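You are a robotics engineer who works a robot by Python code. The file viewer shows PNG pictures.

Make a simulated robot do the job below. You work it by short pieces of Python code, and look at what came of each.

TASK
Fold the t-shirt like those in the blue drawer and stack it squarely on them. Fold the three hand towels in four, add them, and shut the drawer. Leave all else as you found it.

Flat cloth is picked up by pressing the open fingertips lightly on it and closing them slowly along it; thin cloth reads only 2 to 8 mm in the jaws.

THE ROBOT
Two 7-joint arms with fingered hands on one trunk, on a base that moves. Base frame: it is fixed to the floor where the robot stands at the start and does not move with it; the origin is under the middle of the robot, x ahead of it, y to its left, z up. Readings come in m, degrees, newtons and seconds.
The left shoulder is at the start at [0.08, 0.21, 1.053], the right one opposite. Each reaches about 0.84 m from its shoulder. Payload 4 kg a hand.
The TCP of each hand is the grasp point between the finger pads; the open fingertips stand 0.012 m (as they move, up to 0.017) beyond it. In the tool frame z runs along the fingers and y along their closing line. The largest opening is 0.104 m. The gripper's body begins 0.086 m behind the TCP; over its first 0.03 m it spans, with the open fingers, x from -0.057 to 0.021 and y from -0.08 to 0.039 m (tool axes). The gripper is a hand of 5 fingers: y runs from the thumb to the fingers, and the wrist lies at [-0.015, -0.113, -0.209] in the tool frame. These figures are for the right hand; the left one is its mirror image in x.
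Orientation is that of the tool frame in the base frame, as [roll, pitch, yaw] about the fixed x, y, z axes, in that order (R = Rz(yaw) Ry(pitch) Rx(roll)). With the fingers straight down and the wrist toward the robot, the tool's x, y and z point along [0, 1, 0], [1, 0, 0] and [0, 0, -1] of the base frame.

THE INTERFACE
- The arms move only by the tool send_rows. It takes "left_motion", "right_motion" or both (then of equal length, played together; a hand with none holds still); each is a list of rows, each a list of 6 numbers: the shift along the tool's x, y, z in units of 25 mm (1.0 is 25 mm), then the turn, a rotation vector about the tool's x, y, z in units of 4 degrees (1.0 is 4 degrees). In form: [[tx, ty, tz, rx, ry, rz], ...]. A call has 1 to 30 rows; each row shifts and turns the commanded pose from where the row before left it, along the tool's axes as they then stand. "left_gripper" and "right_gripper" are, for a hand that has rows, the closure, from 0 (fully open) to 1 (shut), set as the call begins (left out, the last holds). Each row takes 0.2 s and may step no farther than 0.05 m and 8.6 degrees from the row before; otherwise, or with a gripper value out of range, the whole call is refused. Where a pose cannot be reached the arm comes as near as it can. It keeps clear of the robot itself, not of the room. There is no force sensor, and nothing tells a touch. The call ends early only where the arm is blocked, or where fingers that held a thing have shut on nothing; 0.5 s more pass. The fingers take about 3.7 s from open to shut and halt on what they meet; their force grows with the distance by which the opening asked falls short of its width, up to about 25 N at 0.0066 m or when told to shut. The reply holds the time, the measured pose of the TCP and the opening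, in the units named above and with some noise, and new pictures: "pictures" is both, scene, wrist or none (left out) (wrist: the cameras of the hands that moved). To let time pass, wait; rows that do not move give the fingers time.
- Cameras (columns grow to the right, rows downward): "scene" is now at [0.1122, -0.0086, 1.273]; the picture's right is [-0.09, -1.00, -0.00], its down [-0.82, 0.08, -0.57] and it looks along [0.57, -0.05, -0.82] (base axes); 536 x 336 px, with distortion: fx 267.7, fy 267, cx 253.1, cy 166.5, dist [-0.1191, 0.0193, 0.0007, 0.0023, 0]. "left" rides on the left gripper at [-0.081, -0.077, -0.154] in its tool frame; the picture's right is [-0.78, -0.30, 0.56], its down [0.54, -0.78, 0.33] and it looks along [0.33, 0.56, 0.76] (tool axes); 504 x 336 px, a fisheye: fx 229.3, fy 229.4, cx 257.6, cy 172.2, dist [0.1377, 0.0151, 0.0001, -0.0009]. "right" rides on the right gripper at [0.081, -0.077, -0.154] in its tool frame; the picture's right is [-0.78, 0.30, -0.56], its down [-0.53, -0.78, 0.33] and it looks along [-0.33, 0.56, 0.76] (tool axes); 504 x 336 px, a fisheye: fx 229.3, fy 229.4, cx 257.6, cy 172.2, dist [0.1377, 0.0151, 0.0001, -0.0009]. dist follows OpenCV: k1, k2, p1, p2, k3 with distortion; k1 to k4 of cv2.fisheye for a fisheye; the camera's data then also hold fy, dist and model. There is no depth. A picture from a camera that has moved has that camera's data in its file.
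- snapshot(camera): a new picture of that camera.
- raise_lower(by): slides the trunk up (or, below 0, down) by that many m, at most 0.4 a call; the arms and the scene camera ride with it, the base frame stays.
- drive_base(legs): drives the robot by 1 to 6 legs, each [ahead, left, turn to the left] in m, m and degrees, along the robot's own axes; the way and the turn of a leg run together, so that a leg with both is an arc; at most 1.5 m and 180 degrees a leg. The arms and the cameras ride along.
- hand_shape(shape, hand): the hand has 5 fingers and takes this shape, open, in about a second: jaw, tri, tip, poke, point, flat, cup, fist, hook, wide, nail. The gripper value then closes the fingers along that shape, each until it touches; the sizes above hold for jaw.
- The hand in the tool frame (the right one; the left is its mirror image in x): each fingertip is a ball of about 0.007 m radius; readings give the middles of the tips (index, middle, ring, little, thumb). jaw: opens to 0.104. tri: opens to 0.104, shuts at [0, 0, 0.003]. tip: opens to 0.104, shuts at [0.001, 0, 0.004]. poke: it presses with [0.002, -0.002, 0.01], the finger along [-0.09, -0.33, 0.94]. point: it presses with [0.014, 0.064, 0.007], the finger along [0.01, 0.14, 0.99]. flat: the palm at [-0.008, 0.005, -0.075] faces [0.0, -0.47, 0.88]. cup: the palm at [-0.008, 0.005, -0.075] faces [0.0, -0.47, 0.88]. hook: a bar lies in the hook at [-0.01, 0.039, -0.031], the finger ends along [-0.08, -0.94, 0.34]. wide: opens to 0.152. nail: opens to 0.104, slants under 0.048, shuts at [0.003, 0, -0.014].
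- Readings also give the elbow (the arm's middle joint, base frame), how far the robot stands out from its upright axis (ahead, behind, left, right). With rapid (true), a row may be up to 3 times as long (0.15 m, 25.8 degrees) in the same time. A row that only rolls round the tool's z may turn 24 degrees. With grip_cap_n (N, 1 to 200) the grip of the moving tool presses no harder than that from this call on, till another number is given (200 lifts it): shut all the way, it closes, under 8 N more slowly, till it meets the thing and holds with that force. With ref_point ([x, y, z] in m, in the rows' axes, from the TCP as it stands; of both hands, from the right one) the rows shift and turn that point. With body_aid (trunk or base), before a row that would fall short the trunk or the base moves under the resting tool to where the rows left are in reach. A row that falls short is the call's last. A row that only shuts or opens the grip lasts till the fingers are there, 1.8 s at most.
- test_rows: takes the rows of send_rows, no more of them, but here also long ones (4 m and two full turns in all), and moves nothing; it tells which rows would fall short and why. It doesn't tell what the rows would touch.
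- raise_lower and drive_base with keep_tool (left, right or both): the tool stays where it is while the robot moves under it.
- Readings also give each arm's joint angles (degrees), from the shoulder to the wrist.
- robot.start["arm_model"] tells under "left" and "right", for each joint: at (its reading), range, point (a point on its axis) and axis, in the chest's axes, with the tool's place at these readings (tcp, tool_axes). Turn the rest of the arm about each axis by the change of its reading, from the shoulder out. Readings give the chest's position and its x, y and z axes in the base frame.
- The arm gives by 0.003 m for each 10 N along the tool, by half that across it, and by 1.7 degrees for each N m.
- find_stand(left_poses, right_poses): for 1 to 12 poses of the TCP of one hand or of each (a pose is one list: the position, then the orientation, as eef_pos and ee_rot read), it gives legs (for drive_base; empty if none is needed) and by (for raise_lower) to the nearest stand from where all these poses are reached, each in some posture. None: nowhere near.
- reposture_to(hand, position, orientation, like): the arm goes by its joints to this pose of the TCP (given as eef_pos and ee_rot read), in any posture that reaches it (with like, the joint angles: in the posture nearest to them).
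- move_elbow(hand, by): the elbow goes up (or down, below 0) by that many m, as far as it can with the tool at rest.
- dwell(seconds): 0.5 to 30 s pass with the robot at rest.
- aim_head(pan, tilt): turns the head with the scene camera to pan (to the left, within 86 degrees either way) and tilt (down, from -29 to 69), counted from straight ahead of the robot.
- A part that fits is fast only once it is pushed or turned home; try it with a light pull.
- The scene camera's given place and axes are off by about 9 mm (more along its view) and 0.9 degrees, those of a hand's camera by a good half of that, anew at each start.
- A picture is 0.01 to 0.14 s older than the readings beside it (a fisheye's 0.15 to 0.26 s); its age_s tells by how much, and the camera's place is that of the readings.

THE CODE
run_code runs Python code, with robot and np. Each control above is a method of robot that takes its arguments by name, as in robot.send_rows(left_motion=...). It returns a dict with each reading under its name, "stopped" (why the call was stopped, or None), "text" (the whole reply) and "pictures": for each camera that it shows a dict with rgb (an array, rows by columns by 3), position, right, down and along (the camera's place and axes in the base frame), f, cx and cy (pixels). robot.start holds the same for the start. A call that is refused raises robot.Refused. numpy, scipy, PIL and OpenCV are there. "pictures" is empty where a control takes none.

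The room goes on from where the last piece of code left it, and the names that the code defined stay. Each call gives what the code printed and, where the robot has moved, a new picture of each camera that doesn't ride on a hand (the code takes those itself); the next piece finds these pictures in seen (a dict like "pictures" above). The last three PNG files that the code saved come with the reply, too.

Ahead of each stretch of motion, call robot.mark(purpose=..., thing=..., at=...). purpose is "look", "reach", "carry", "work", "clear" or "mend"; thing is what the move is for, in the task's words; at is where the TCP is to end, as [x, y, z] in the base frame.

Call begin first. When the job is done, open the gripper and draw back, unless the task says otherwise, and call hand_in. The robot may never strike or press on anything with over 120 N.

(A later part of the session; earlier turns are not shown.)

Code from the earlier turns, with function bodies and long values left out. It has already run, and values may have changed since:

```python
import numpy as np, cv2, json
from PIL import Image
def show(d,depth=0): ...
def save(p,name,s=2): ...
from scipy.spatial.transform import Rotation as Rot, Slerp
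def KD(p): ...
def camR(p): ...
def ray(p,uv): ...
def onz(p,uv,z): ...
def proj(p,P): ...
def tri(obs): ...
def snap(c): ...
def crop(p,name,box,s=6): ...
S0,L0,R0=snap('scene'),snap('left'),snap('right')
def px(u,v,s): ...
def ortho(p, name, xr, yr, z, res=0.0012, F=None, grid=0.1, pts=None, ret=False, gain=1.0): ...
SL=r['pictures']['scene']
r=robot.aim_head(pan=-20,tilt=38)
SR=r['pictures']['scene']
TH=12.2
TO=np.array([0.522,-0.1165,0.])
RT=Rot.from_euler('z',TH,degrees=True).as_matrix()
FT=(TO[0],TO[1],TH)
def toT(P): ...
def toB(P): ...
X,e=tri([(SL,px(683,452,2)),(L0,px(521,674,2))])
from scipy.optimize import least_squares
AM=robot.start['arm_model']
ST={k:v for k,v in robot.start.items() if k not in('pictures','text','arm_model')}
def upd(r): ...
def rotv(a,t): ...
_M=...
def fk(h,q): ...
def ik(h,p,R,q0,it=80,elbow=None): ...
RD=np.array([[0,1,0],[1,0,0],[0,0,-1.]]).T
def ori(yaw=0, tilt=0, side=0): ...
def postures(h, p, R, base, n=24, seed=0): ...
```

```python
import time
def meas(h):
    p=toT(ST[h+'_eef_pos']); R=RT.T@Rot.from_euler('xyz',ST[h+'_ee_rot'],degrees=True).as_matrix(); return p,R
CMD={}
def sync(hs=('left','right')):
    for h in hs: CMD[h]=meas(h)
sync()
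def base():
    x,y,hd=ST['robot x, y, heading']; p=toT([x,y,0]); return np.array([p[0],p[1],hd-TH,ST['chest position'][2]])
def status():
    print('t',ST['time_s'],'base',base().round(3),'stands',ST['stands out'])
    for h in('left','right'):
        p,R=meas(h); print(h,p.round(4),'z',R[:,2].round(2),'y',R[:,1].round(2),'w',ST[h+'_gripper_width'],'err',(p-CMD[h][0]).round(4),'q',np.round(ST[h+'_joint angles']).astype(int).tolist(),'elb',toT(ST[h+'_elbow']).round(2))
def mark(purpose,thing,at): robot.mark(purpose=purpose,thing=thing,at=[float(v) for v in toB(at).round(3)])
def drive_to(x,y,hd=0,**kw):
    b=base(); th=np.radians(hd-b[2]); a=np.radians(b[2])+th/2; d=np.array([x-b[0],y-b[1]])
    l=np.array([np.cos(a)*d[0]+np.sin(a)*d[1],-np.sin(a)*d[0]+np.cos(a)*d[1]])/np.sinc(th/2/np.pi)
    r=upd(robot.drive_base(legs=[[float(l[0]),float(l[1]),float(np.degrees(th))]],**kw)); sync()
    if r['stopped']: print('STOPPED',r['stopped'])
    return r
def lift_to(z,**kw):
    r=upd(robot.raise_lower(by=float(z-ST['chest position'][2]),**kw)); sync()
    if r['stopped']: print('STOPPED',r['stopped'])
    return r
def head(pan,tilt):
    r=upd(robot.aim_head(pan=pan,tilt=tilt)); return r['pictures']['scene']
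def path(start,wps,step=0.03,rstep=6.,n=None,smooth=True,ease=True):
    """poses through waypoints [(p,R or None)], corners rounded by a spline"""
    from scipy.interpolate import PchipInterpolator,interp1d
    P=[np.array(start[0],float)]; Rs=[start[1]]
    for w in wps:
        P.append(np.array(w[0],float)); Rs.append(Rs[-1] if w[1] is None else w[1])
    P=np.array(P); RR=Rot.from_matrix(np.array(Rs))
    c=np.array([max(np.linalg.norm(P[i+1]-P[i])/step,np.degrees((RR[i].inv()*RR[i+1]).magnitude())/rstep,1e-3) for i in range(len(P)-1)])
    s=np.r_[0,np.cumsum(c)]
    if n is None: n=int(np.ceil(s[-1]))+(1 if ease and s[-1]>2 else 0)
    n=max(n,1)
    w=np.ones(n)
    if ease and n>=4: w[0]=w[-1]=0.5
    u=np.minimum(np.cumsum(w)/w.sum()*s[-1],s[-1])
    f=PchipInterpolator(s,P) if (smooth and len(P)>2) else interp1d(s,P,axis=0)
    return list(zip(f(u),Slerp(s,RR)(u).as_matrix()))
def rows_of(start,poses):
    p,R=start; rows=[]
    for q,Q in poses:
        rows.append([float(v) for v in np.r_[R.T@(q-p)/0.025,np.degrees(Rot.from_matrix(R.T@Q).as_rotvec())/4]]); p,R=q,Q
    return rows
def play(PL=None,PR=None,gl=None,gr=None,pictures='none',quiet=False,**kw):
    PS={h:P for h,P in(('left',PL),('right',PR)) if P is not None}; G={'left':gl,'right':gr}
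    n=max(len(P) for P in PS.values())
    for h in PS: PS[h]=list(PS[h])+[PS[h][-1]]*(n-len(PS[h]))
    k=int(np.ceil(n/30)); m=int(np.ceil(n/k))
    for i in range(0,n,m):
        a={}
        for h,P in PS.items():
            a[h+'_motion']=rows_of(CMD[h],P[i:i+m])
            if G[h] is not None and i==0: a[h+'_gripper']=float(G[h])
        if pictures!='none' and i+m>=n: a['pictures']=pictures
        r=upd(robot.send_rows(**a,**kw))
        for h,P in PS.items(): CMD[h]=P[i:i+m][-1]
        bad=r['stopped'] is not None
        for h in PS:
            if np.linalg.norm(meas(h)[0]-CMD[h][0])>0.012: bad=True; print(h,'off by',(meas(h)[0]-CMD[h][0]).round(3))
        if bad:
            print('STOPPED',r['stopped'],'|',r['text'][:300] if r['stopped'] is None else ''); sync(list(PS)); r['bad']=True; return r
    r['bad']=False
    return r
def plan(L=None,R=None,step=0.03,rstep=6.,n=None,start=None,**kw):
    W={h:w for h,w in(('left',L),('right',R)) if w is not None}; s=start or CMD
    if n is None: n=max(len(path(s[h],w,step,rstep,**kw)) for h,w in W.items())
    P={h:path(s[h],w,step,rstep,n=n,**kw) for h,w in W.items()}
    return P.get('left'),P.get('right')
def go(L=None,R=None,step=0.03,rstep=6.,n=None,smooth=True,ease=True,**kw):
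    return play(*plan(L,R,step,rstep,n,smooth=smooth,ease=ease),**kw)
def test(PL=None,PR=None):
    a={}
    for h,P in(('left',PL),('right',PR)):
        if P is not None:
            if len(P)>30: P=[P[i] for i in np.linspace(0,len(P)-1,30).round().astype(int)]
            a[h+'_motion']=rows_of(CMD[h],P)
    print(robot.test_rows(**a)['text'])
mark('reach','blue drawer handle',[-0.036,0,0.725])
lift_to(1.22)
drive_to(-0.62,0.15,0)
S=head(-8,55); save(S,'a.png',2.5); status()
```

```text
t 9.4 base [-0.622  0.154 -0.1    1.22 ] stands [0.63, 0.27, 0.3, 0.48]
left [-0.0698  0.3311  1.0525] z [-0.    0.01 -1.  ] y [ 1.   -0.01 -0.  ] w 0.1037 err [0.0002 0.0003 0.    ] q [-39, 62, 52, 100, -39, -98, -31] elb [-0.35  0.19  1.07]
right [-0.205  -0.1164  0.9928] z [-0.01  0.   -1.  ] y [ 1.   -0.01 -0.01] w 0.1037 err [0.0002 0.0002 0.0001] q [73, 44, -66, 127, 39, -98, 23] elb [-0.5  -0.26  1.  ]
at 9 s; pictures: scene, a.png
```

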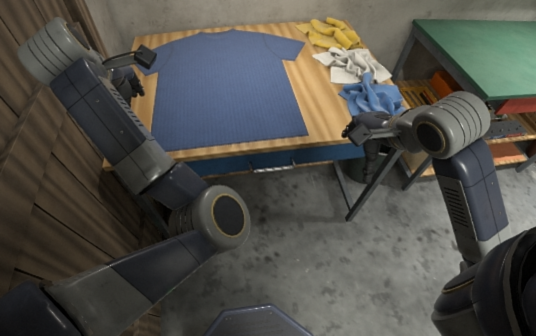

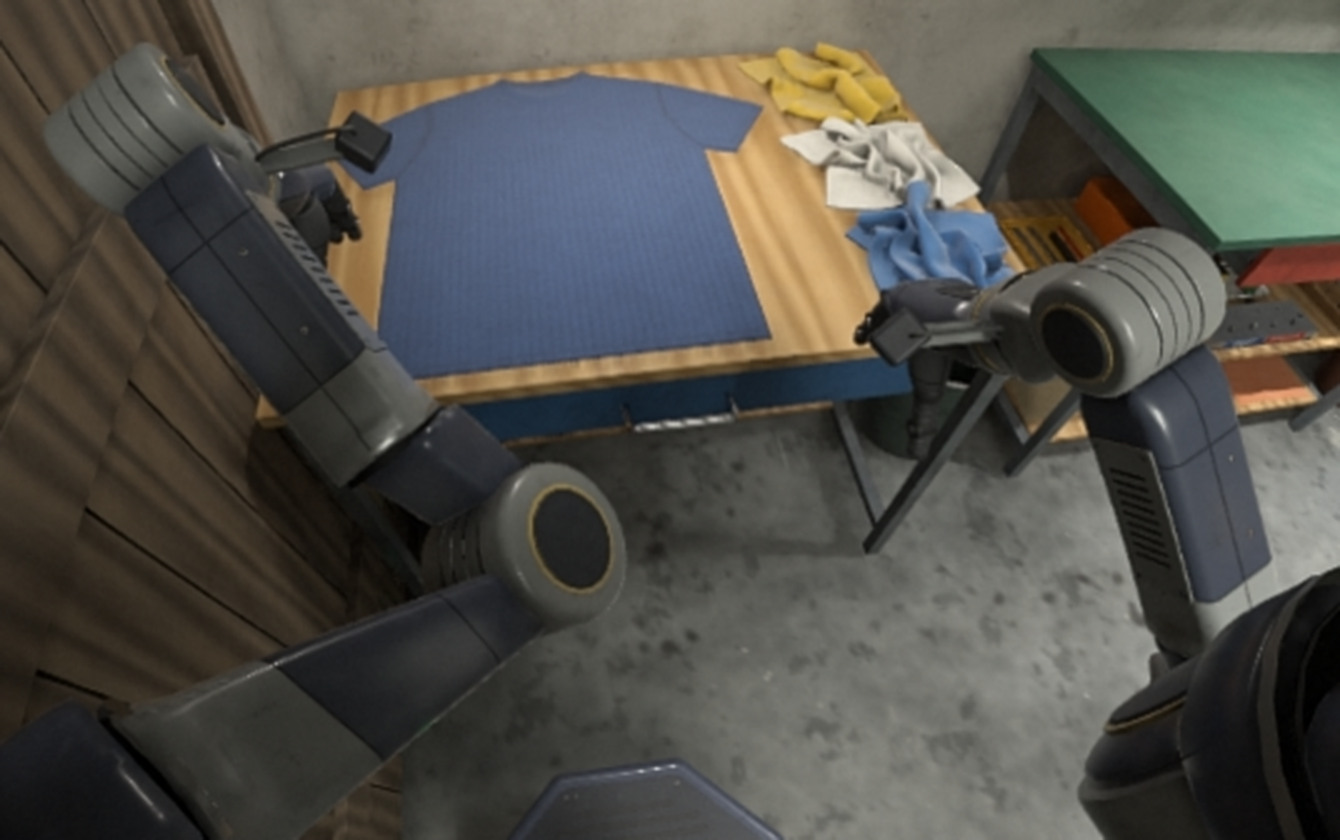

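```python
LOG=[]
def keep(p,cam):
    q=dict(p); q['cam']=cam; q['st']=dict(ST); LOG.append(q); return q
for p,c in((S0,'scene'),(L0,'left'),(R0,'right'),(SL,'scene'),(SR,'scene')):
    q=keep(p,c); q['st']={k:v for k,v in robot.start.items() if k not in('pictures','text','arm_model')}
S1=keep(snap('scene'),'scene'); L1=keep(snap('left'),'left'); R1=keep(snap('right'),'right')
print(toT(tri([(S0,px(641,433,2.5)),(S1,px(636,428,2.5)),(R0,px(148,197,2))])[0]),toT(tri([(S0,px(771,402,2.5)),(S1,px(734,417,2.5)),(R0,px(362,280,2))])[0]))
PL,PR=plan(R=[([-0.11,0.015,0.775],ori(0,55))],step=0.035,rstep=7)
test(PR=PR)
mark('reach','blue drawer handle',[-0.036,0.015,0.725])
r=play(PR=PR,gr=0.55); status()
R2=keep(snap('right'),'right'); S2=keep(snap('scene'),'scene'); save(R2,'a.png',2.5); save(S2,'b.png',2.5)
```

```text
[-0.03599056  0.07203249  0.7263    ] [-0.03892173 -0.05982599  0.7315    ]
every row is in reach
right fingertips at the last pose, as now bent (base frame): [[0.444, -0.111, 0.822], [0.449, -0.127, 0.822], [0.449, -0.145, 0.824], [0.436, -0.163, 0.833], [0.379, -0.131, 0.726]]
t 12.3 base [-0.622  0.154 -0.1    1.22 ] stands [0.63, 0.27, 0.3, 0.41]
left [-0.0699  0.3316  1.0525] z [-0.    0.01 -1.  ] y [ 1.   -0.01 -0.  ] w 0.1037 err [0.0001 0.0007 0.    ] q [-39, 62, 52, 100, -39, -98, -31] elb [-0.35  0.19  1.07]
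right [-0.1106  0.0154  0.776 ] z [ 0.82  0.   -0.58] y [ 0.58 -0.    0.82] w 0.0464 err [-0.0006  0.0004  0.001 ] q [82, 22, -133, 72, -103, -53, 134] elb [-0.54 -0.18  0.95]
at 12 s; pictures: scene, a.png, b.png
```

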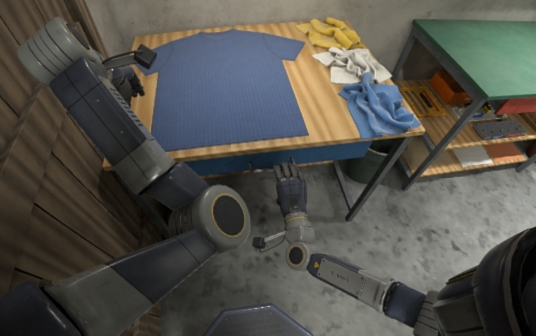

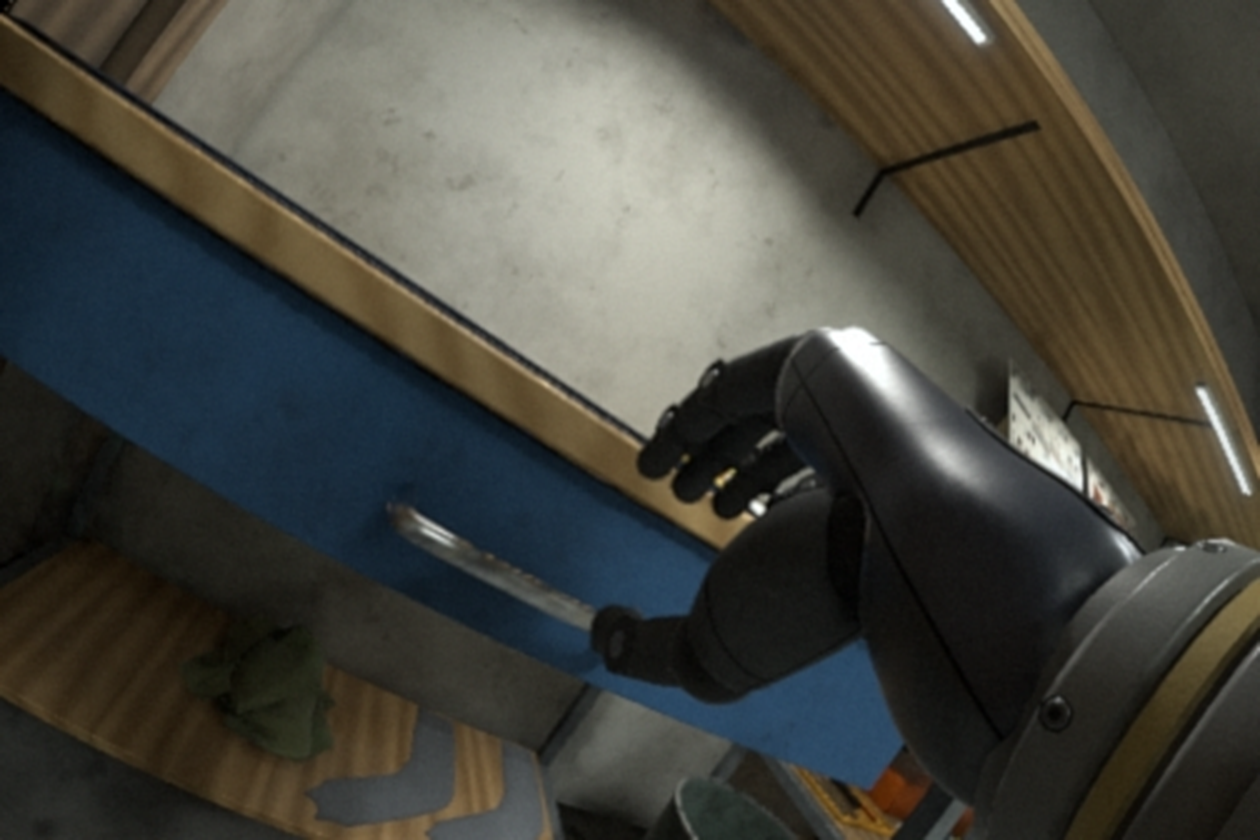

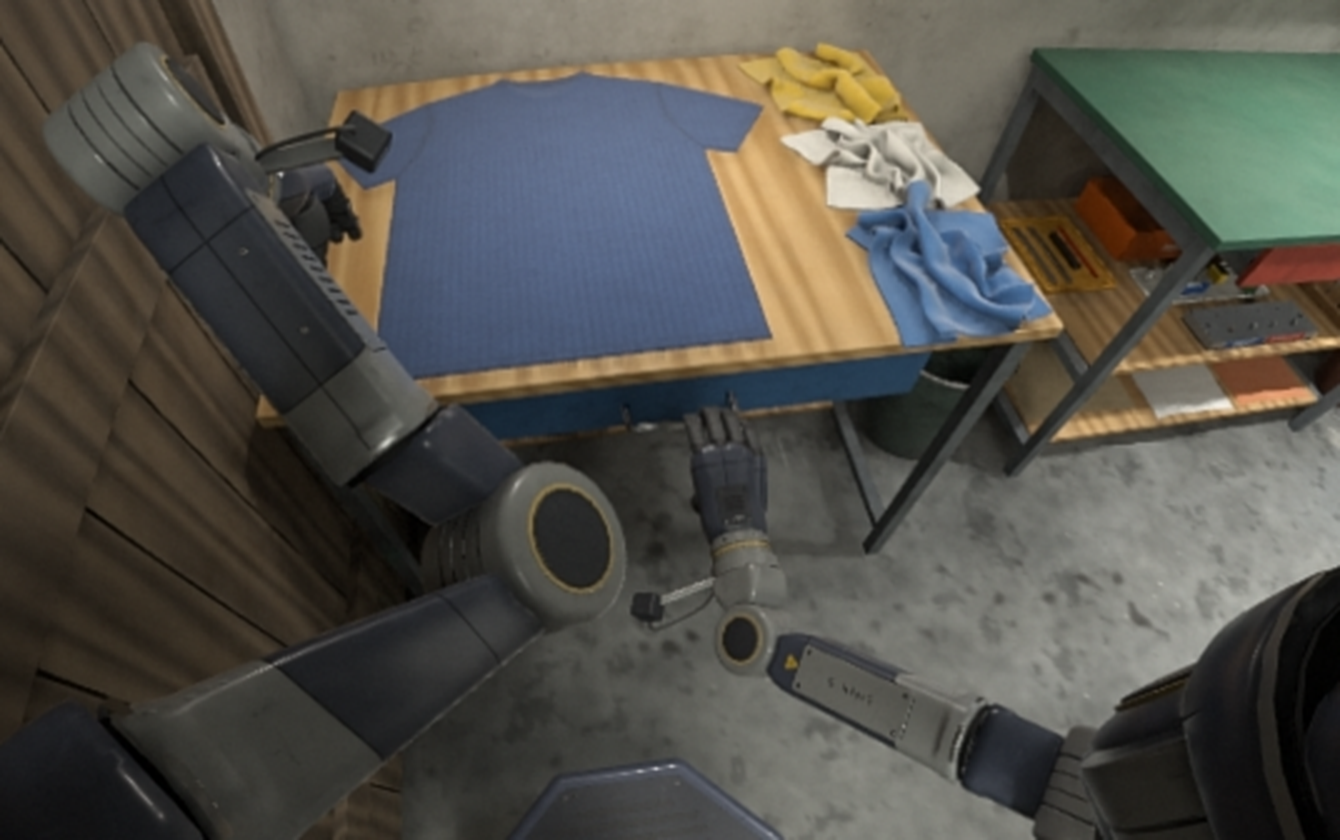

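```python
save(R1,'a.png',2.5); save(L1,'b.png',2.5)
print(len(LOG),[q['cam'] for q in LOG])
def feats(p,s=3):
    g=cv2.cvtColor(p['rgb'],cv2.COLOR_RGB2GRAY); g=cv2.resize(g,None,fx=s,fy=s,interpolation=cv2.INTER_CUBIC)
    g=cv2.createCLAHE(2.0,(6,6)).apply(g)
    k,d=cv2.SIFT_create(5000,contrastThreshold=0.02).detectAndCompute(g,None)
    return (np.array([x.pt for x in k])+.5)/s-.5,d
def match(a,b,tol=4.):
    for q in(a,b):
        if 'kp' not in q: q['kp'],q['de']=feats(q)
    ms=cv2.BFMatcher().knnMatch(a['de'],b['de'],k=2); out=[]
    for m,n in ms:
        if m.distance<0.75*n.distance:
            u,v=a['kp'][m.queryIdx],b['kp'][m.trainIdx]
            if np.linalg.norm(u-v)<3: continue
            try: X,e=tri([(a,u),(b,v)])
            except Exception: continue
            if np.abs(e).max()<tol and -0.1<X[2]<2.5 and np.linalg.norm(X-a['position'])>0.2 and np.linalg.norm(X-a['position'])<4: out.append((u,v,X))
    return out
MT={}
for i in range(len(LOG)):
    for j in range(i+1,len(LOG)):
        if np.linalg.norm(LOG[i]['position']-LOG[j]['position'])<0.005: continue
        m=match(LOG[i],LOG[j])
        if len(m)>=4: MT[i,j]=m; print(i,j,LOG[i]['cam'],LOG[j]['cam'],len(m))
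```

```text
10 ['scene', 'left', 'right', 'scene', 'scene', 'scene', 'left', 'right', 'right', 'scene']
0 1 scene left 14
0 2 scene right 163
0 3 scene scene 59
0 4 scene scene 358
0 5 scene scene 330
0 6 scene left 48
0 7 scene right 147
0 9 scene scene 199
1 3 left scene 30
1 4 left scene 25
1 5 left scene 15
1 6 left left 21
1 7 left right 5
1 8 left right 4
1 9 left scene 13
2 4 right scene 100
2 5 right scene 129
2 6 right left 29
2 7 right right 188
2 9 right scene 62
3 4 scene scene 44
3 5 scene scene 29
3 6 scene left 18
3 7 scene right 4
3 8 scene right 10
3 9 scene scene 40
4 5 scene scene 237
4 6 scene left 33
4 7 scene right 126
4 8 scene right 11
4 9 scene scene 214
5 6 scene left 56
5 7 scene right 235
5 8 scene right 4
6 7 left right 53
6 9 left scene 41
7 9 right scene 156
at 12 s; pictures: a.png, b.png
```

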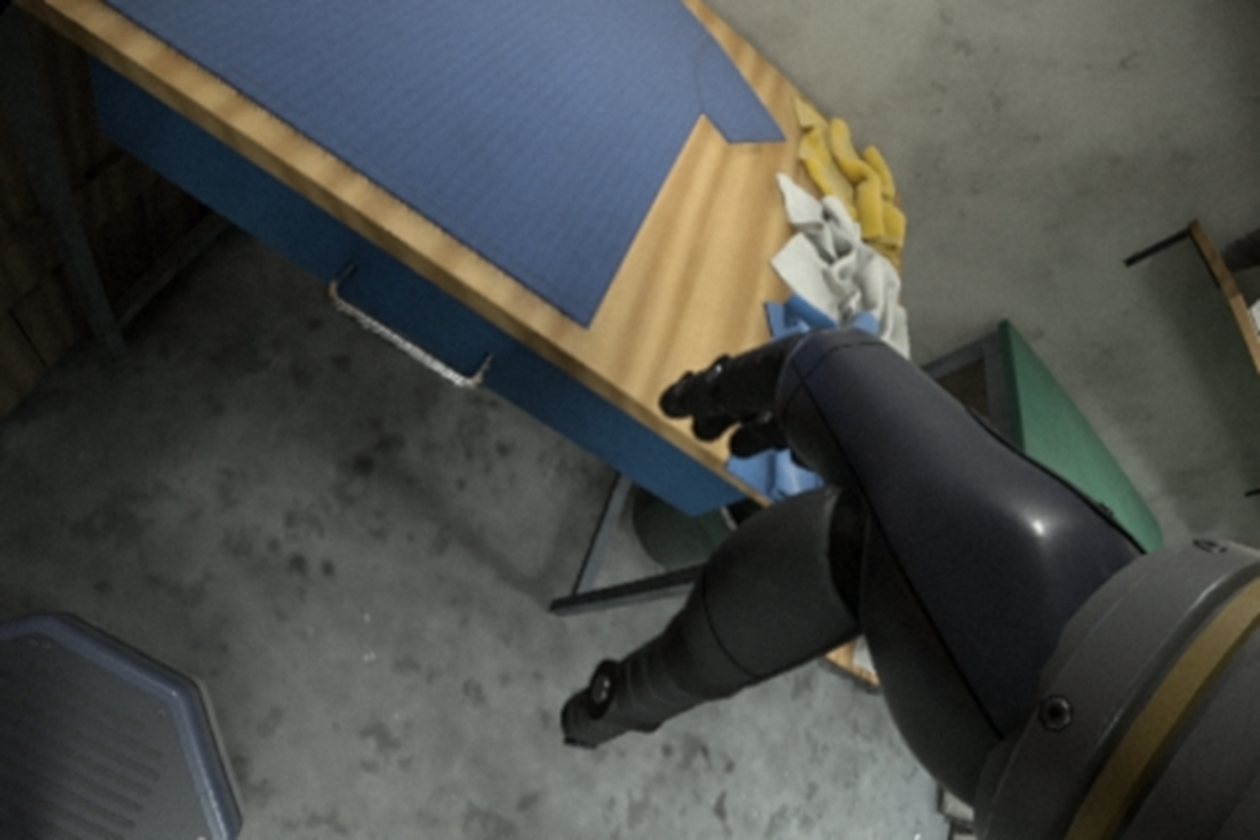

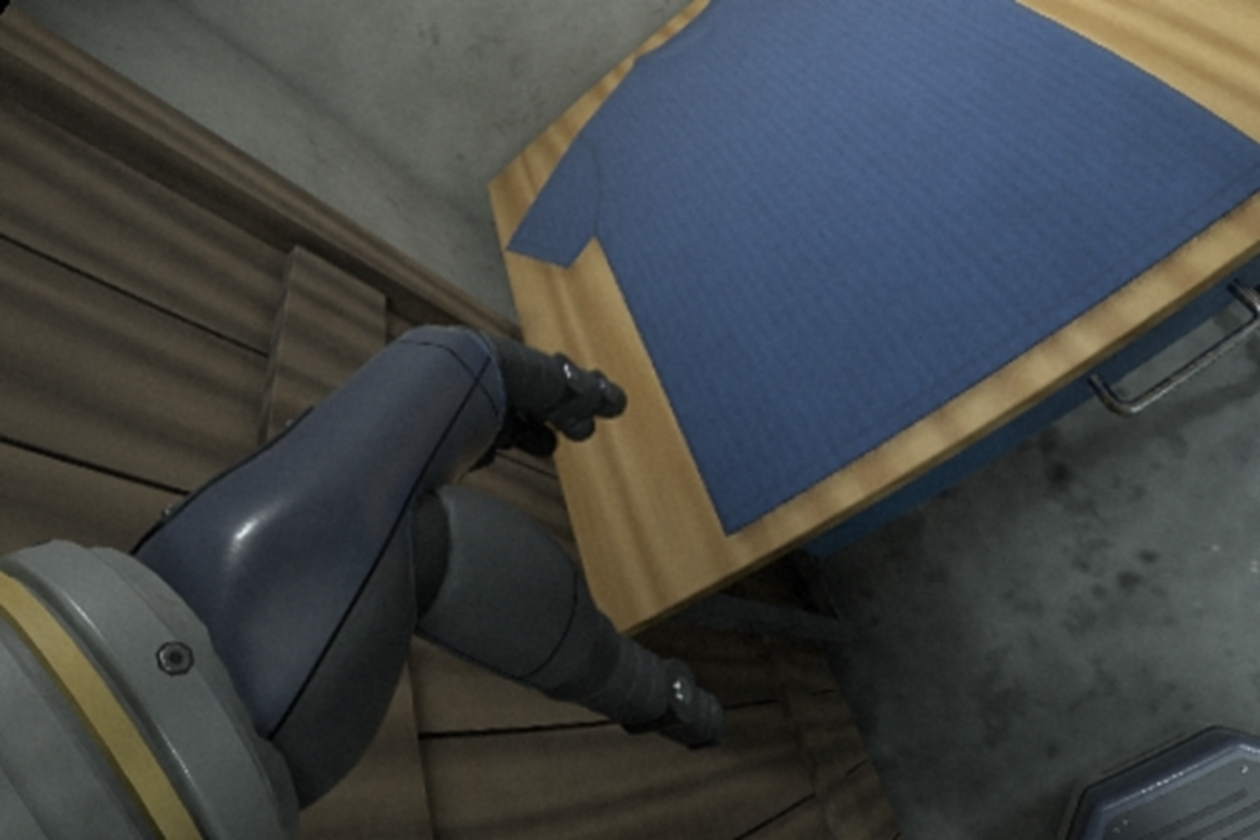

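```python
CAL={c:np.zeros(6) for c in('scene','left','right')}
def fix(p,cal=None):
    c=(cal or CAL)[p['cam']]; q=dict(p); R=camR(p); q['position']=np.array(p['position'])+R@c[:3]
    R2=R@Rot.from_rotvec(c[3:]).as_matrix(); q['right'],q['down'],q['along']=R2.T; return q
def calibrate(floor=True):
    pre=[]
    for (i,j),m in MT.items():
        a,b=LOG[i],LOG[j]; U=np.array([x[0] for x in m]); V=np.array([x[1] for x in m]); X=np.array([x[2] for x in m]); XT=toT(X)
        fl=(abs(X[:,2])<0.04)&(XT[:,0]<0.3)&(abs(XT[:,1])<0.45)
        tb=(abs(X[:,2]-0.8)<0.025)&(XT[:,0]>0.01)&(XT[:,0]<0.74)&(XT[:,1]>-0.24)&(XT[:,1]<0.52)
        pre.append((i,j,ray(a,U)@camR(a),ray(b,V)@camR(b),fl,tb))
    Rs=[camR(p) for p in LOG]; names=['scene','left','right']
    def res(x,out=False):
        cal={n:x[6*k:6*k+6] for k,n in enumerate(names)}; zt=x[18]; r=[]
        O=[np.array(p['position'])+R@cal[p['cam']][:3] for p,R in zip(LOG,Rs)]
        Q=[R@Rot.from_rotvec(cal[p['cam']][3:]).as_matrix() for p,R in zip(LOG,Rs)]
        for i,j,da,db,fl,tb in pre:
            A=da@Q[i].T; B=db@Q[j].T; t=O[j]-O[i]
            na=np.cross(t,A); nb=np.cross(t,B); e=(na*B).sum(1)/np.sqrt((na**2).sum(1)+(nb**2).sum(1))*250/0.3
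            r.append(e)
            for msk,z in((fl,0.),(tb,zt)):
                if msk.any():
                    Pa=O[i]+A[msk]*((z-O[i][2])/A[msk,2])[:,None]; d=Pa-O[j]; d/=np.linalg.norm(d,axis=1)[:,None]
                    r.append(((d-B[msk])*250/0.6).ravel())
        r=np.concatenate(r)
        if out: return r
        r=np.sign(r)*np.sqrt(np.log1p(r*r))
        pri=np.r_[x[:3]/0.006,x[3:6]/0.01,x[6:9]/0.003,x[9:12]/0.006,x[12:15]/0.003,x[15:18]/0.006]*1.5
        return np.r_[r,pri]
    x0=np.r_[CAL['scene'],CAL['left'],CAL['right'],0.8]
    s=least_squares(res,x0,x_scale=0.005)
    print('median before/after',np.median(abs(res(np.r_[np.zeros(18),0.8],1)))*.3,np.median(abs(res(s.x,1)))*.3)
    sd=np.sqrt(np.diag(np.linalg.inv(s.jac.T@s.jac)))
    for k,n in enumerate(names):
        CAL[n]=s.x[6*k:6*k+6]; print(n,(CAL[n][:3]*1000).round(1),np.degrees(CAL[n][3:]).round(2),'sd',(sd[6*k:6*k+3]*1000).round(1))
    print('table',s.x[18],sd[18])
calibrate()
s0,l0,r0,sl,sr,s1,l1,r1,r2,s2=[fix(p) for p in LOG]
def T3(*o):
    X,e=tri([(p,px(u,v,s)) for p,u,v,s in o]); return toT(X).round(4),e
print('handle L',T3((s0,641,433,2.5),(s1,636,428,2.5),(r0,148,197,2),(r1,336,302,2.5),(l1,1121,412,2.5),(r2,408,527,2.5)))
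print('handle R',T3((s0,771,402,2.5),(s1,734,417,2.5),(r0,362,280,2),(r1,474,385,2.5)))
print('foot L',T3((s0,630,405,2.5),(r0,176,149,2),(r1,352,267,2.5),(l1,1094,379,2.5)))
print('hem R',T3((s0,806,294,2.5),(r0,502,181,2),(r1,589,326,2.5),(s1,771,338,2.5)))
print('hem L',T3((s0,285,421,2.5),(l1,727,535,2.5),(sl,683,452,2)))
print('sleeve L',T3((l1,505,249,2.5),(sl,757,237,2)))
print('sleeve R',T3((r1,787,141,2.5),(s1,763,106,2.5),(s0,727,37,2.5)))
print('pit R',T3((r1,703,113,2.5),(s1,705,149,2.5),(s0,670,86,2.5)))
print('brace',T3((l1,297,245,2.5),(sl,725,102,2)))
print('drawer BR',T3((r1,697,517,2.5),(s2,912,391,2.5),(r2,872,785,2.5)))
print('drawer BL',T3((r1,103,130,2.5),(l1,818,560,2.5)))
print('leg R',T3((r1,552,608,2.5),(s2,870,550,2.5),(s0,887,532,2.5)))
print('shelf',T3((s2,832,402,2.5),(r2,560,880,2.5)))
```

```text
median before/after 0.33825415271522874 0.0916454872323067
scene [-2.2  1.3  6.4] [-0.46 -0.34 -0.23] sd [0.2 0.3 0.3]
left [ 1.6 -1.3 -1.6] [-0.22 -0.1  -0.51] sd [0.6 0.6 0.5]
right [ 0.7 -0.9 -6. ] [ 0.17 -0.34  0.35] sd [0.4 0.4 0.4]
table 0.8032377620533644 0.0009017635984297562
handle L (array([-0.0316,  0.0791,  0.7126]), [[1.1, 0.5], [-1.3, 0.2], [3.8, 0.8], [-1.3, -1.1], [1.2, -1.0], [-1.2, -0.8]])
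handle R (array([-0.028 , -0.0579,  0.71  ]), [[-0.8, -0.8], [0.5, -0.7], [-1.2, 1.2], [-0.6, 1.0]])
foot L (array([7.000e-04, 8.340e-02, 7.208e-01]), [[-0.0, 0.1], [-0.6, 1.0], [0.0, -0.4], [0.1, -0.5]])
hem R (array([ 0.024 , -0.1052,  0.8013]), [[0.2, -0.4], [-1.0, 0.2], [-0.7, 0.7], [0.2, -0.6]])
hem L (array([0.0164, 0.3907, 0.8052]), [[0.3, -0.2], [0.3, 0.2], [-0.4, -0.4]])
sleeve L (array([0.5468, 0.5274, 0.8042]), [[0.3, 0.1], [0.0, -0.3]])
sleeve R (array([ 0.5516, -0.2341,  0.803 ]), [[-0.1, -0.1], [0.3, 0.2], [-0.3, -0.3]])
pit R (array([ 0.4321, -0.1039,  0.8046]), [[-0.1, 0.0], [0.1, -0.0], [-0.1, -0.1]])
brace (array([0.3575, 0.5726, 1.0761]), [[-0.1, -0.1], [-0.1, 0.1]])
drawer BR (array([ 0.0042, -0.333 ,  0.6738]), [[-0.6, 0.1], [0.1, -0.5], [0.3, 0.4]])
drawer BL (array([0.0057, 0.3638, 0.6666]), [[-1.0, 0.3], [-0.0, -0.9]])
leg R (array([ 0.0204, -0.4723,  0.0123]), [[0.5, 0.3], [-0.6, -0.2], [0.1, 0.2]])
shelf (array([ 0.3488, -0.4299,  0.1683]), [[-2.6, -1.7], [3.0, 3.8]])
at 12 s; pictures: none, as the robot has not moved
```

```python
ZT=0.802
for n,(p,u,v,s) in dict(FL=(s1,258,419,2.5),FL0=(s0,130,487,2.5),FLl=(l1,622,630,2.5),FR=(s2,1063,326,2.5),FR0=(s0,1133,244,2.5),BL=(s2,338,93,2.5),BLl=(l1,488,184,2.5),BR=(s2,864,50,2.5)).items(): print(n,toT(onz(p,px(u,v,s),ZT)).round(3))
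TH=13.0; TO=toB([-0.006,0.011,0]); RT=Rot.from_euler('z',TH,degrees=True).as_matrix(); FT=(TO[0],TO[1],TH); sync()
print(TO,base())
def cam(c='scene'):
    return fix(keep(snap(c),c))
def draw(p,name,pts,s=2.5,box=None):
    im=cv2.resize(p['rgb'],None,fx=s,fy=s,interpolation=cv2.INTER_CUBIC)
    for P in pts:
        u=(proj(p,toB(P))+.5)*s-.5; cv2.circle(im,(int(round(u[0])),int(round(u[1]))),3,(255,0,0),1,cv2.LINE_AA)
    if box: im=im[int(box[1]*s):int(box[3]*s),int(box[0]*s):int(box[2]*s)]
    Image.fromarray(im).save(name)
hb=[[-0.025,y,0.712] for y in np.linspace(-0.065,0.065,8)]
draw(r2,'a.png',hb,5,(120,150,330,300)); draw(r1,'b.png',hb,8,(110,90,220,170))
ortho(s2,'o.png',(-0.15,0.9),(-0.65,0.65),ZT,F=FT)
```

```text
FL [-0.014  0.53   0.802]
FL0 [-0.01   0.531  0.802]
FLl [-0.01   0.512  0.802]
FR [-0.008 -0.503  0.802]
FR0 [-0.007 -0.504  0.802]
BL [0.739 0.535 0.802]
BLl [0.747 0.534 0.802]
BR [ 0.747 -0.494  0.802]
[ 0.51381093 -0.10701637  0.        ] [-0.61430888  0.15179634 -0.9         1.2203    ]
at 12 s; pictures: a.png, b.png, o.png
```

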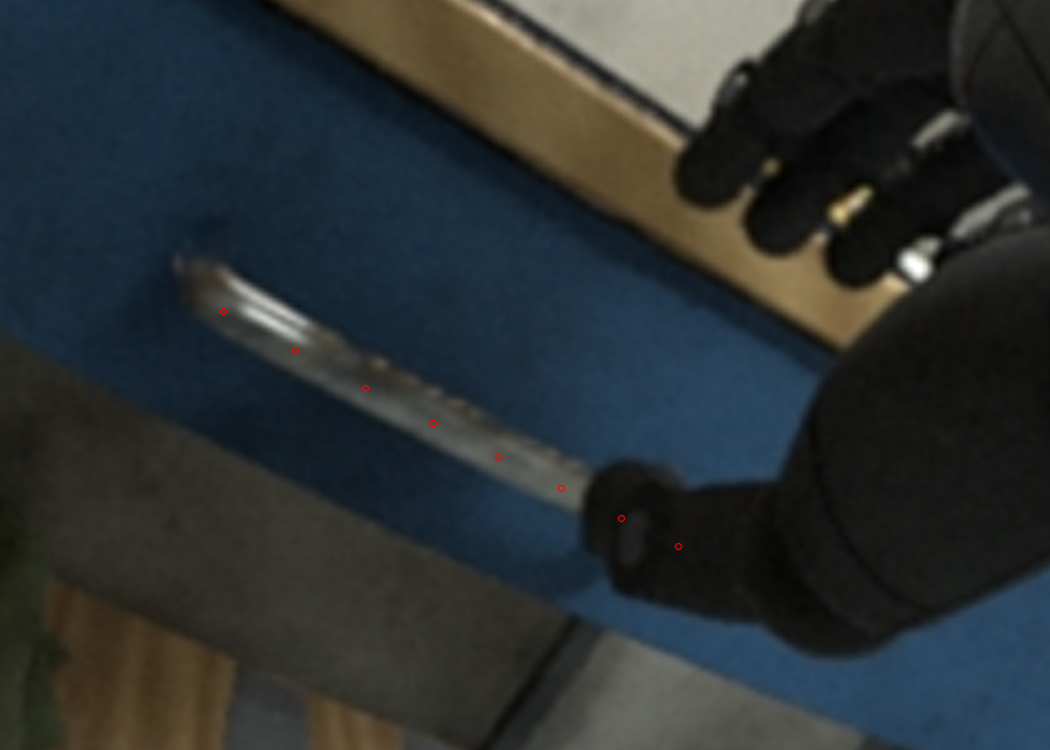

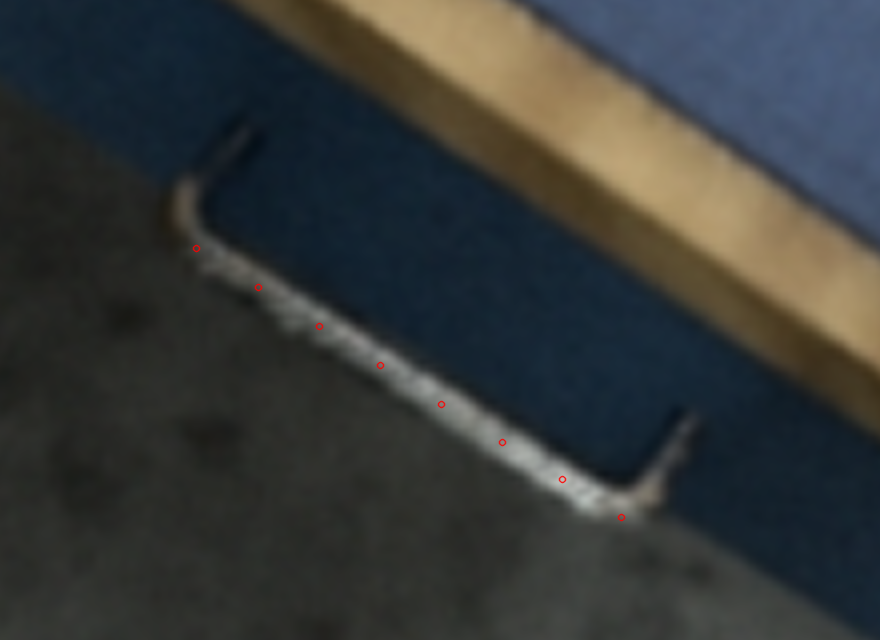

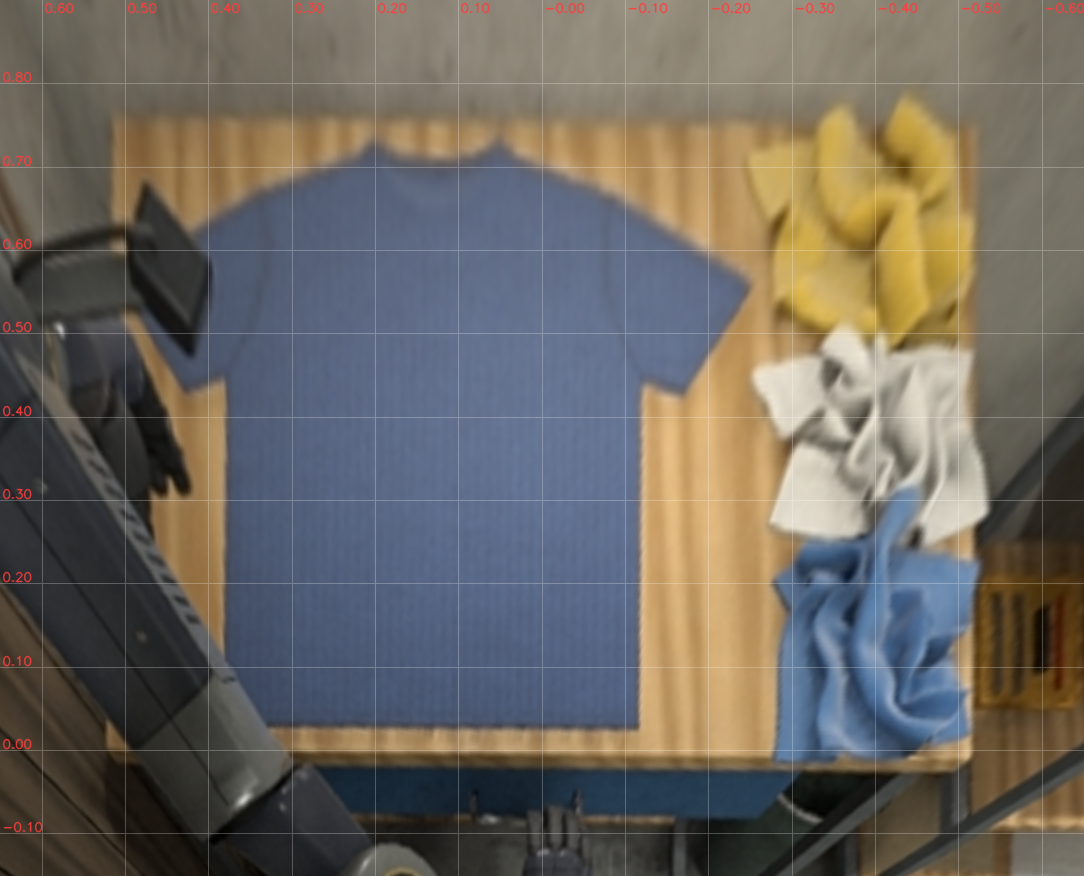

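```python
HR=ori(0,58); HP=np.array([-0.020,0.012,0.712])
PL,PR=plan(R=[(HP-HR[:,2]*0.045,HR),(HP,HR)],step=0.02)
test(PR=PR+path((HP,HR),[(HP-[0.3,0,0],HR)]))
r=play(PR=PR,gr=0.68); status()
r=play(PR=[CMD['right']],gr=1.0); status()
print(ST['right_fingertips'])
save(cam('right'),'a.png',2.5)
```

```text
right hand would fall short: row 13, 14, 15, 16, 17, 18 (row 13: joint 3 at its end (1 is at the shoulder); short by 0.004 m and 0.0 degrees; another posture of the arm reaches the last pose; with body_aid the robot looks for a place from which the rows are in reach)
right fingertips at the last pose, as now bent (base frame): [[0.217, -0.157, 0.734], [0.221, -0.173, 0.734], [0.222, -0.189, 0.737], [0.216, -0.206, 0.745], [0.186, -0.17, 0.683]]
t 14.1 base [-0.614  0.152 -0.9    1.22 ] stands [0.63, 0.27, 0.3, 0.34]
left [-0.0595  0.3216  1.0524] z [-0.    0.01 -1.  ] y [ 1.   -0.02 -0.  ] w 0.1037 err [-0.0001  0.0002 -0.0001] q [-39, 62, 51, 100, -39, -98, -31] elb [-0.34  0.18  1.07]
right [-0.0189  0.0118  0.7124] z [ 0.85 -0.   -0.53] y [0.53 0.   0.85] w 0.0343 err [ 0.0011 -0.0002  0.0004] q [18, 24, -82, 30, -106, -61, 158] elb [-0.43 -0.12  0.94]
t 16.0 base [-0.614  0.152 -0.9    1.22 ] stands [0.63, 0.27, 0.3, 0.34]
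left [-0.0589  0.3217  1.0521] z [-0.    0.01 -1.  ] y [ 1.   -0.02 -0.  ] w 0.1037 err [ 0.0005  0.0003 -0.0004] q [-39, 62, 51, 100, -39, -98, -31] elb [-0.34  0.18  1.07]
right [-0.018   0.0117  0.712 ] z [ 0.85 -0.   -0.53] y [0.53 0.   0.85] w 0.0 err [ 0.002  -0.0003  0.    ] q [18, 24, -82, 30, -106, -61, 158] elb [-0.43 -0.12  0.94]
[[0.0064, 0.0054, 0.0047], [-0.0113, 0.0024, 0.0023], [-0.0273, 0.0034, -0.0004], [-0.0423, 0.0103, -0.0115], [0.001, -0.0057, 0.0022]]
at 16 s; pictures: scene, a.png
```

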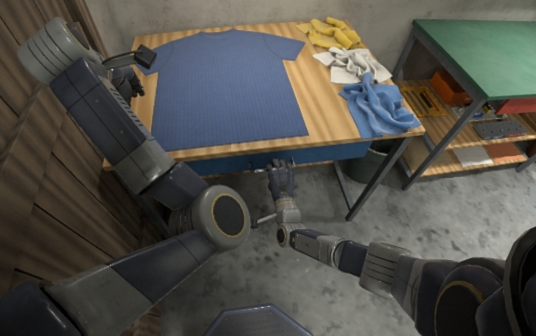

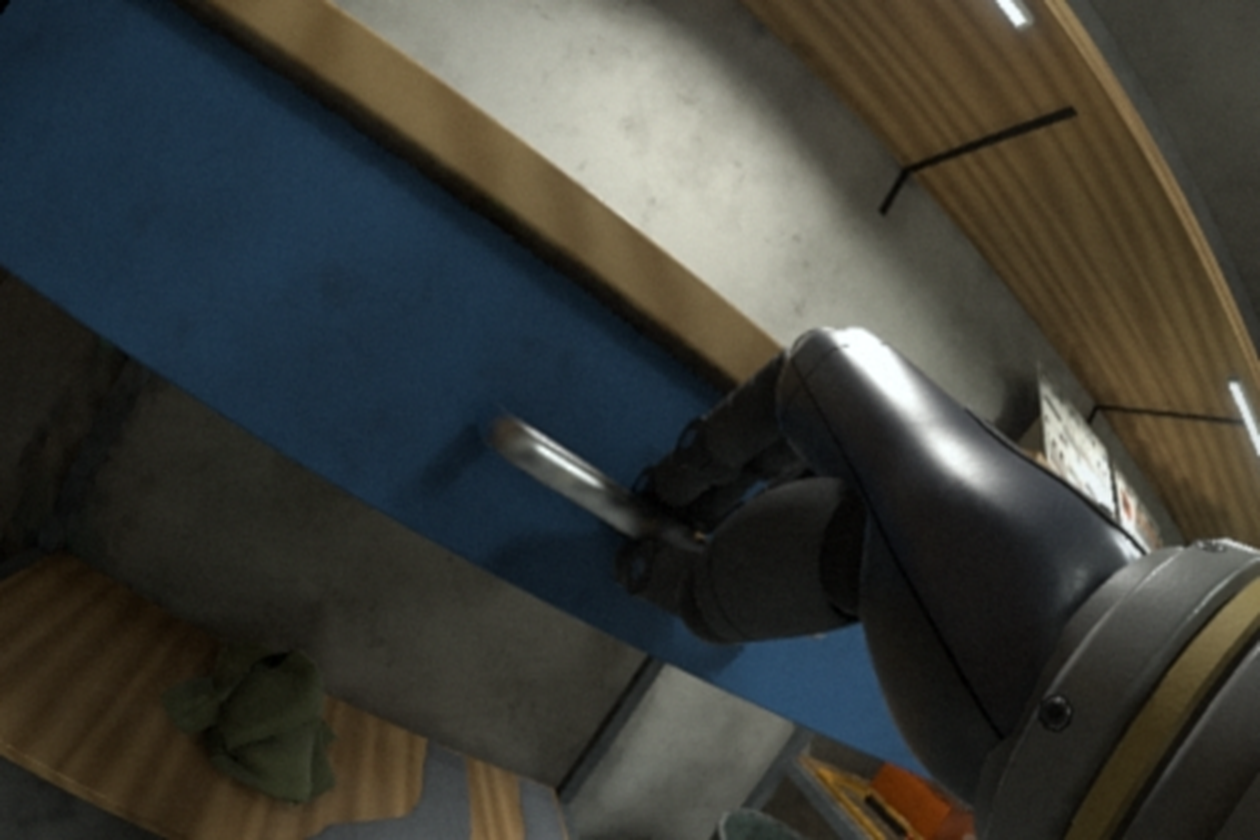

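```python
for d in (0.15,0.2,0.25,0.3):
    test(PR=path(CMD['right'],[(HP-[d,0,0],HR)],step=0.02))
mark('work','blue drawer',HP-[0.15,0,0])
r=go(R=[(HP-[0.15,0,0],HR)],step=0.02); status()
save(cam('scene'),'a.png',2.5)
```

```text
every row is in reach
right fingertips at the last pose, as now bent (base frame): [[0.351, -0.125, 0.713], [0.351, -0.143, 0.712], [0.354, -0.159, 0.715], [0.351, -0.175, 0.727], [0.344, -0.133, 0.706]]
every row is in reach
right fingertips at the last pose, as now bent (base frame): [[0.302, -0.136, 0.713], [0.302, -0.155, 0.712], [0.305, -0.17, 0.715], [0.302, -0.186, 0.727], [0.295, -0.144, 0.705]]
every row is in reach
right fingertips at the last pose, as now bent (base frame): [[0.253, -0.147, 0.713], [0.253, -0.166, 0.712], [0.256, -0.181, 0.715], [0.253, -0.198, 0.727], [0.246, -0.155, 0.705]]
every row is in reach
right fingertips at the last pose, as now bent (base frame): [[0.204, -0.159, 0.713], [0.204, -0.177, 0.712], [0.207, -0.193, 0.715], [0.204, -0.209, 0.727], [0.197, -0.166, 0.705]]
t 18.3 base [-0.614  0.152 -0.9    1.22 ] stands [0.63, 0.27, 0.3, 0.39]
left [-0.0586  0.3215  1.0519] z [-0.    0.01 -1.  ] y [ 1.   -0.02 -0.  ] w 0.1037 err [ 0.0008  0.0001 -0.0006] q [-39, 62, 51, 100, -39, -98, -31] elb [-0.34  0.18  1.07]
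right [-0.1659  0.0117  0.7102] z [ 0.85  0.   -0.53] y [0.53 0.01 0.85] w 0.0 err [ 0.0041 -0.0003 -0.0018] q [84, 18, -145, 55, -110, -69, 147] elb [-0.54 -0.17  0.94]
at 18 s; pictures: scene, a.png
```

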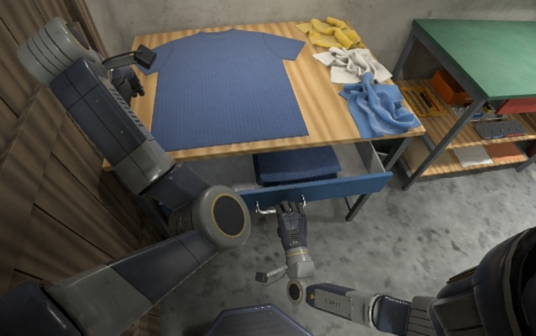

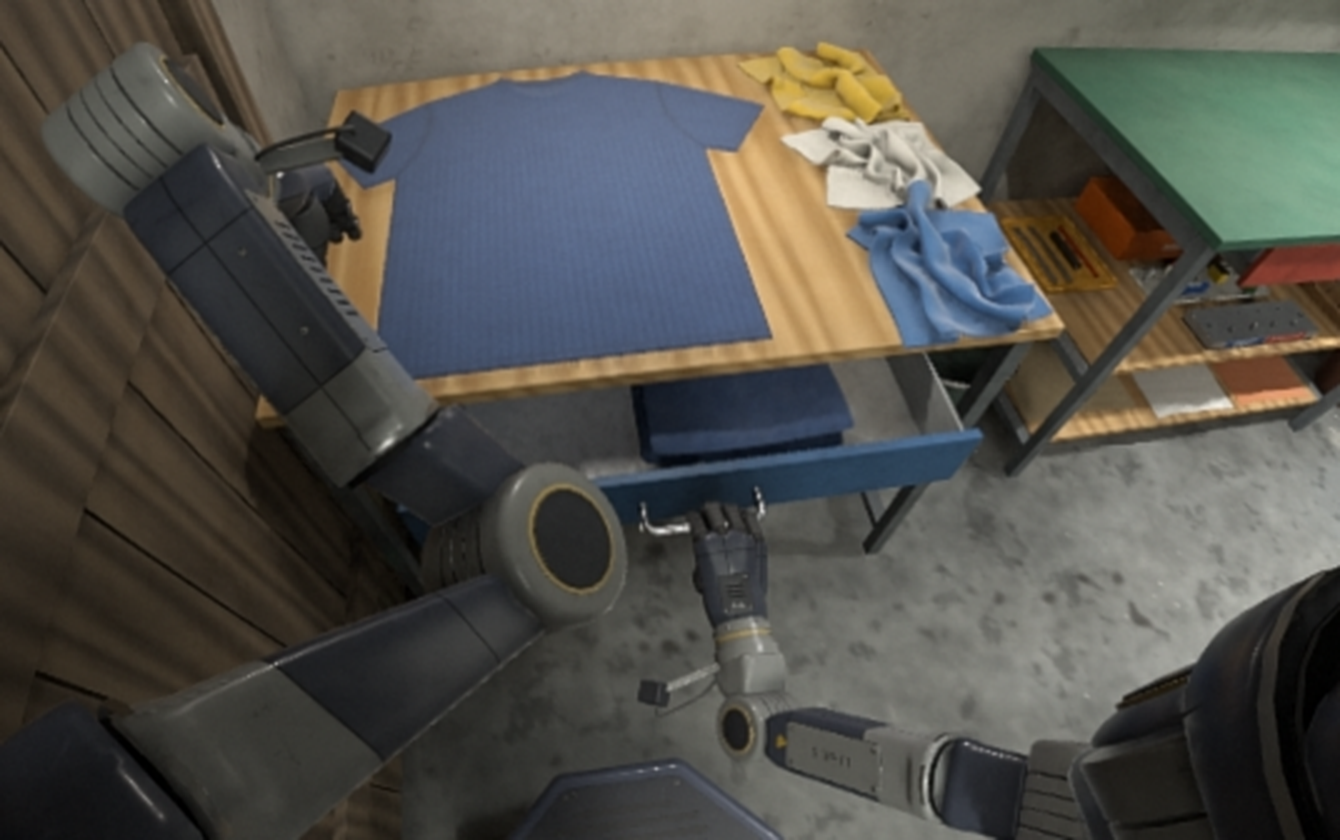

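```python
test(PR=path(CMD['right'],[(HP-[0.30,0,0],HR)],step=0.02))
mark('work','blue drawer',HP-[0.30,0,0])
r=go(R=[(HP-[0.30,0,0],HR)],step=0.02); status()
s3=cam('scene'); l3=cam('left'); save(s3,'a.png',2.5); save(l3,'b.png',2.5)
```

```text
right hand would fall short: row 2, 3, 4, 5, 6, 7, 8, 9 (row 2: joint 3 at its end (1 is at the shoulder); short by 0.018 m and 0.0 degrees; another posture of the arm reaches the last pose; with body_aid the robot looks for a place from which the rows are in reach)
right fingertips at the last pose, as now bent (base frame): [[0.205, -0.159, 0.713], [0.204, -0.176, 0.711], [0.208, -0.193, 0.715], [0.204, -0.209, 0.726], [0.198, -0.166, 0.705]]
right off by [ 0.144 -0.    -0.001]
STOPPED None | time_s: 19.2
left_eef_pos: [0.3843, 0.1934, 1.0519]
left_ee_rot: [-179.8, -0.3, 101.8]
left_gripper_width: 0.1037
left_shape: jaw
left_fingertips: [[-0.0062, 0.058, 0.0026], [0.0113, 0.0583, 0.0043], [0.0287, 0.0604, 0.0004], [0.0433, 0.0565, -0.0191], [-0.0005, -0.0592, 0.002]]
left_joint angles: [
t 19.2 base [-0.614  0.152 -0.9    1.221] stands [0.63, 0.27, 0.3, 0.4]
left [-0.0586  0.3219  1.0519] z [-0.    0.01 -1.  ] y [ 1.   -0.02 -0.  ] w 0.1037 err [ 0.0008  0.0004 -0.0006] q [-39, 62, 52, 100, -39, -98, -31] elb [-0.34  0.18  1.07]
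right [-0.1756  0.0117  0.7109] z [ 0.85  0.   -0.53] y [0.53 0.01 0.85] w 0.0 err [0. 0. 0.] q [62, 24, -146, 56, -89, -81, 145] elb [-0.48 -0.19  0.95]
at 19 s; pictures: scene, a.png, b.png
```

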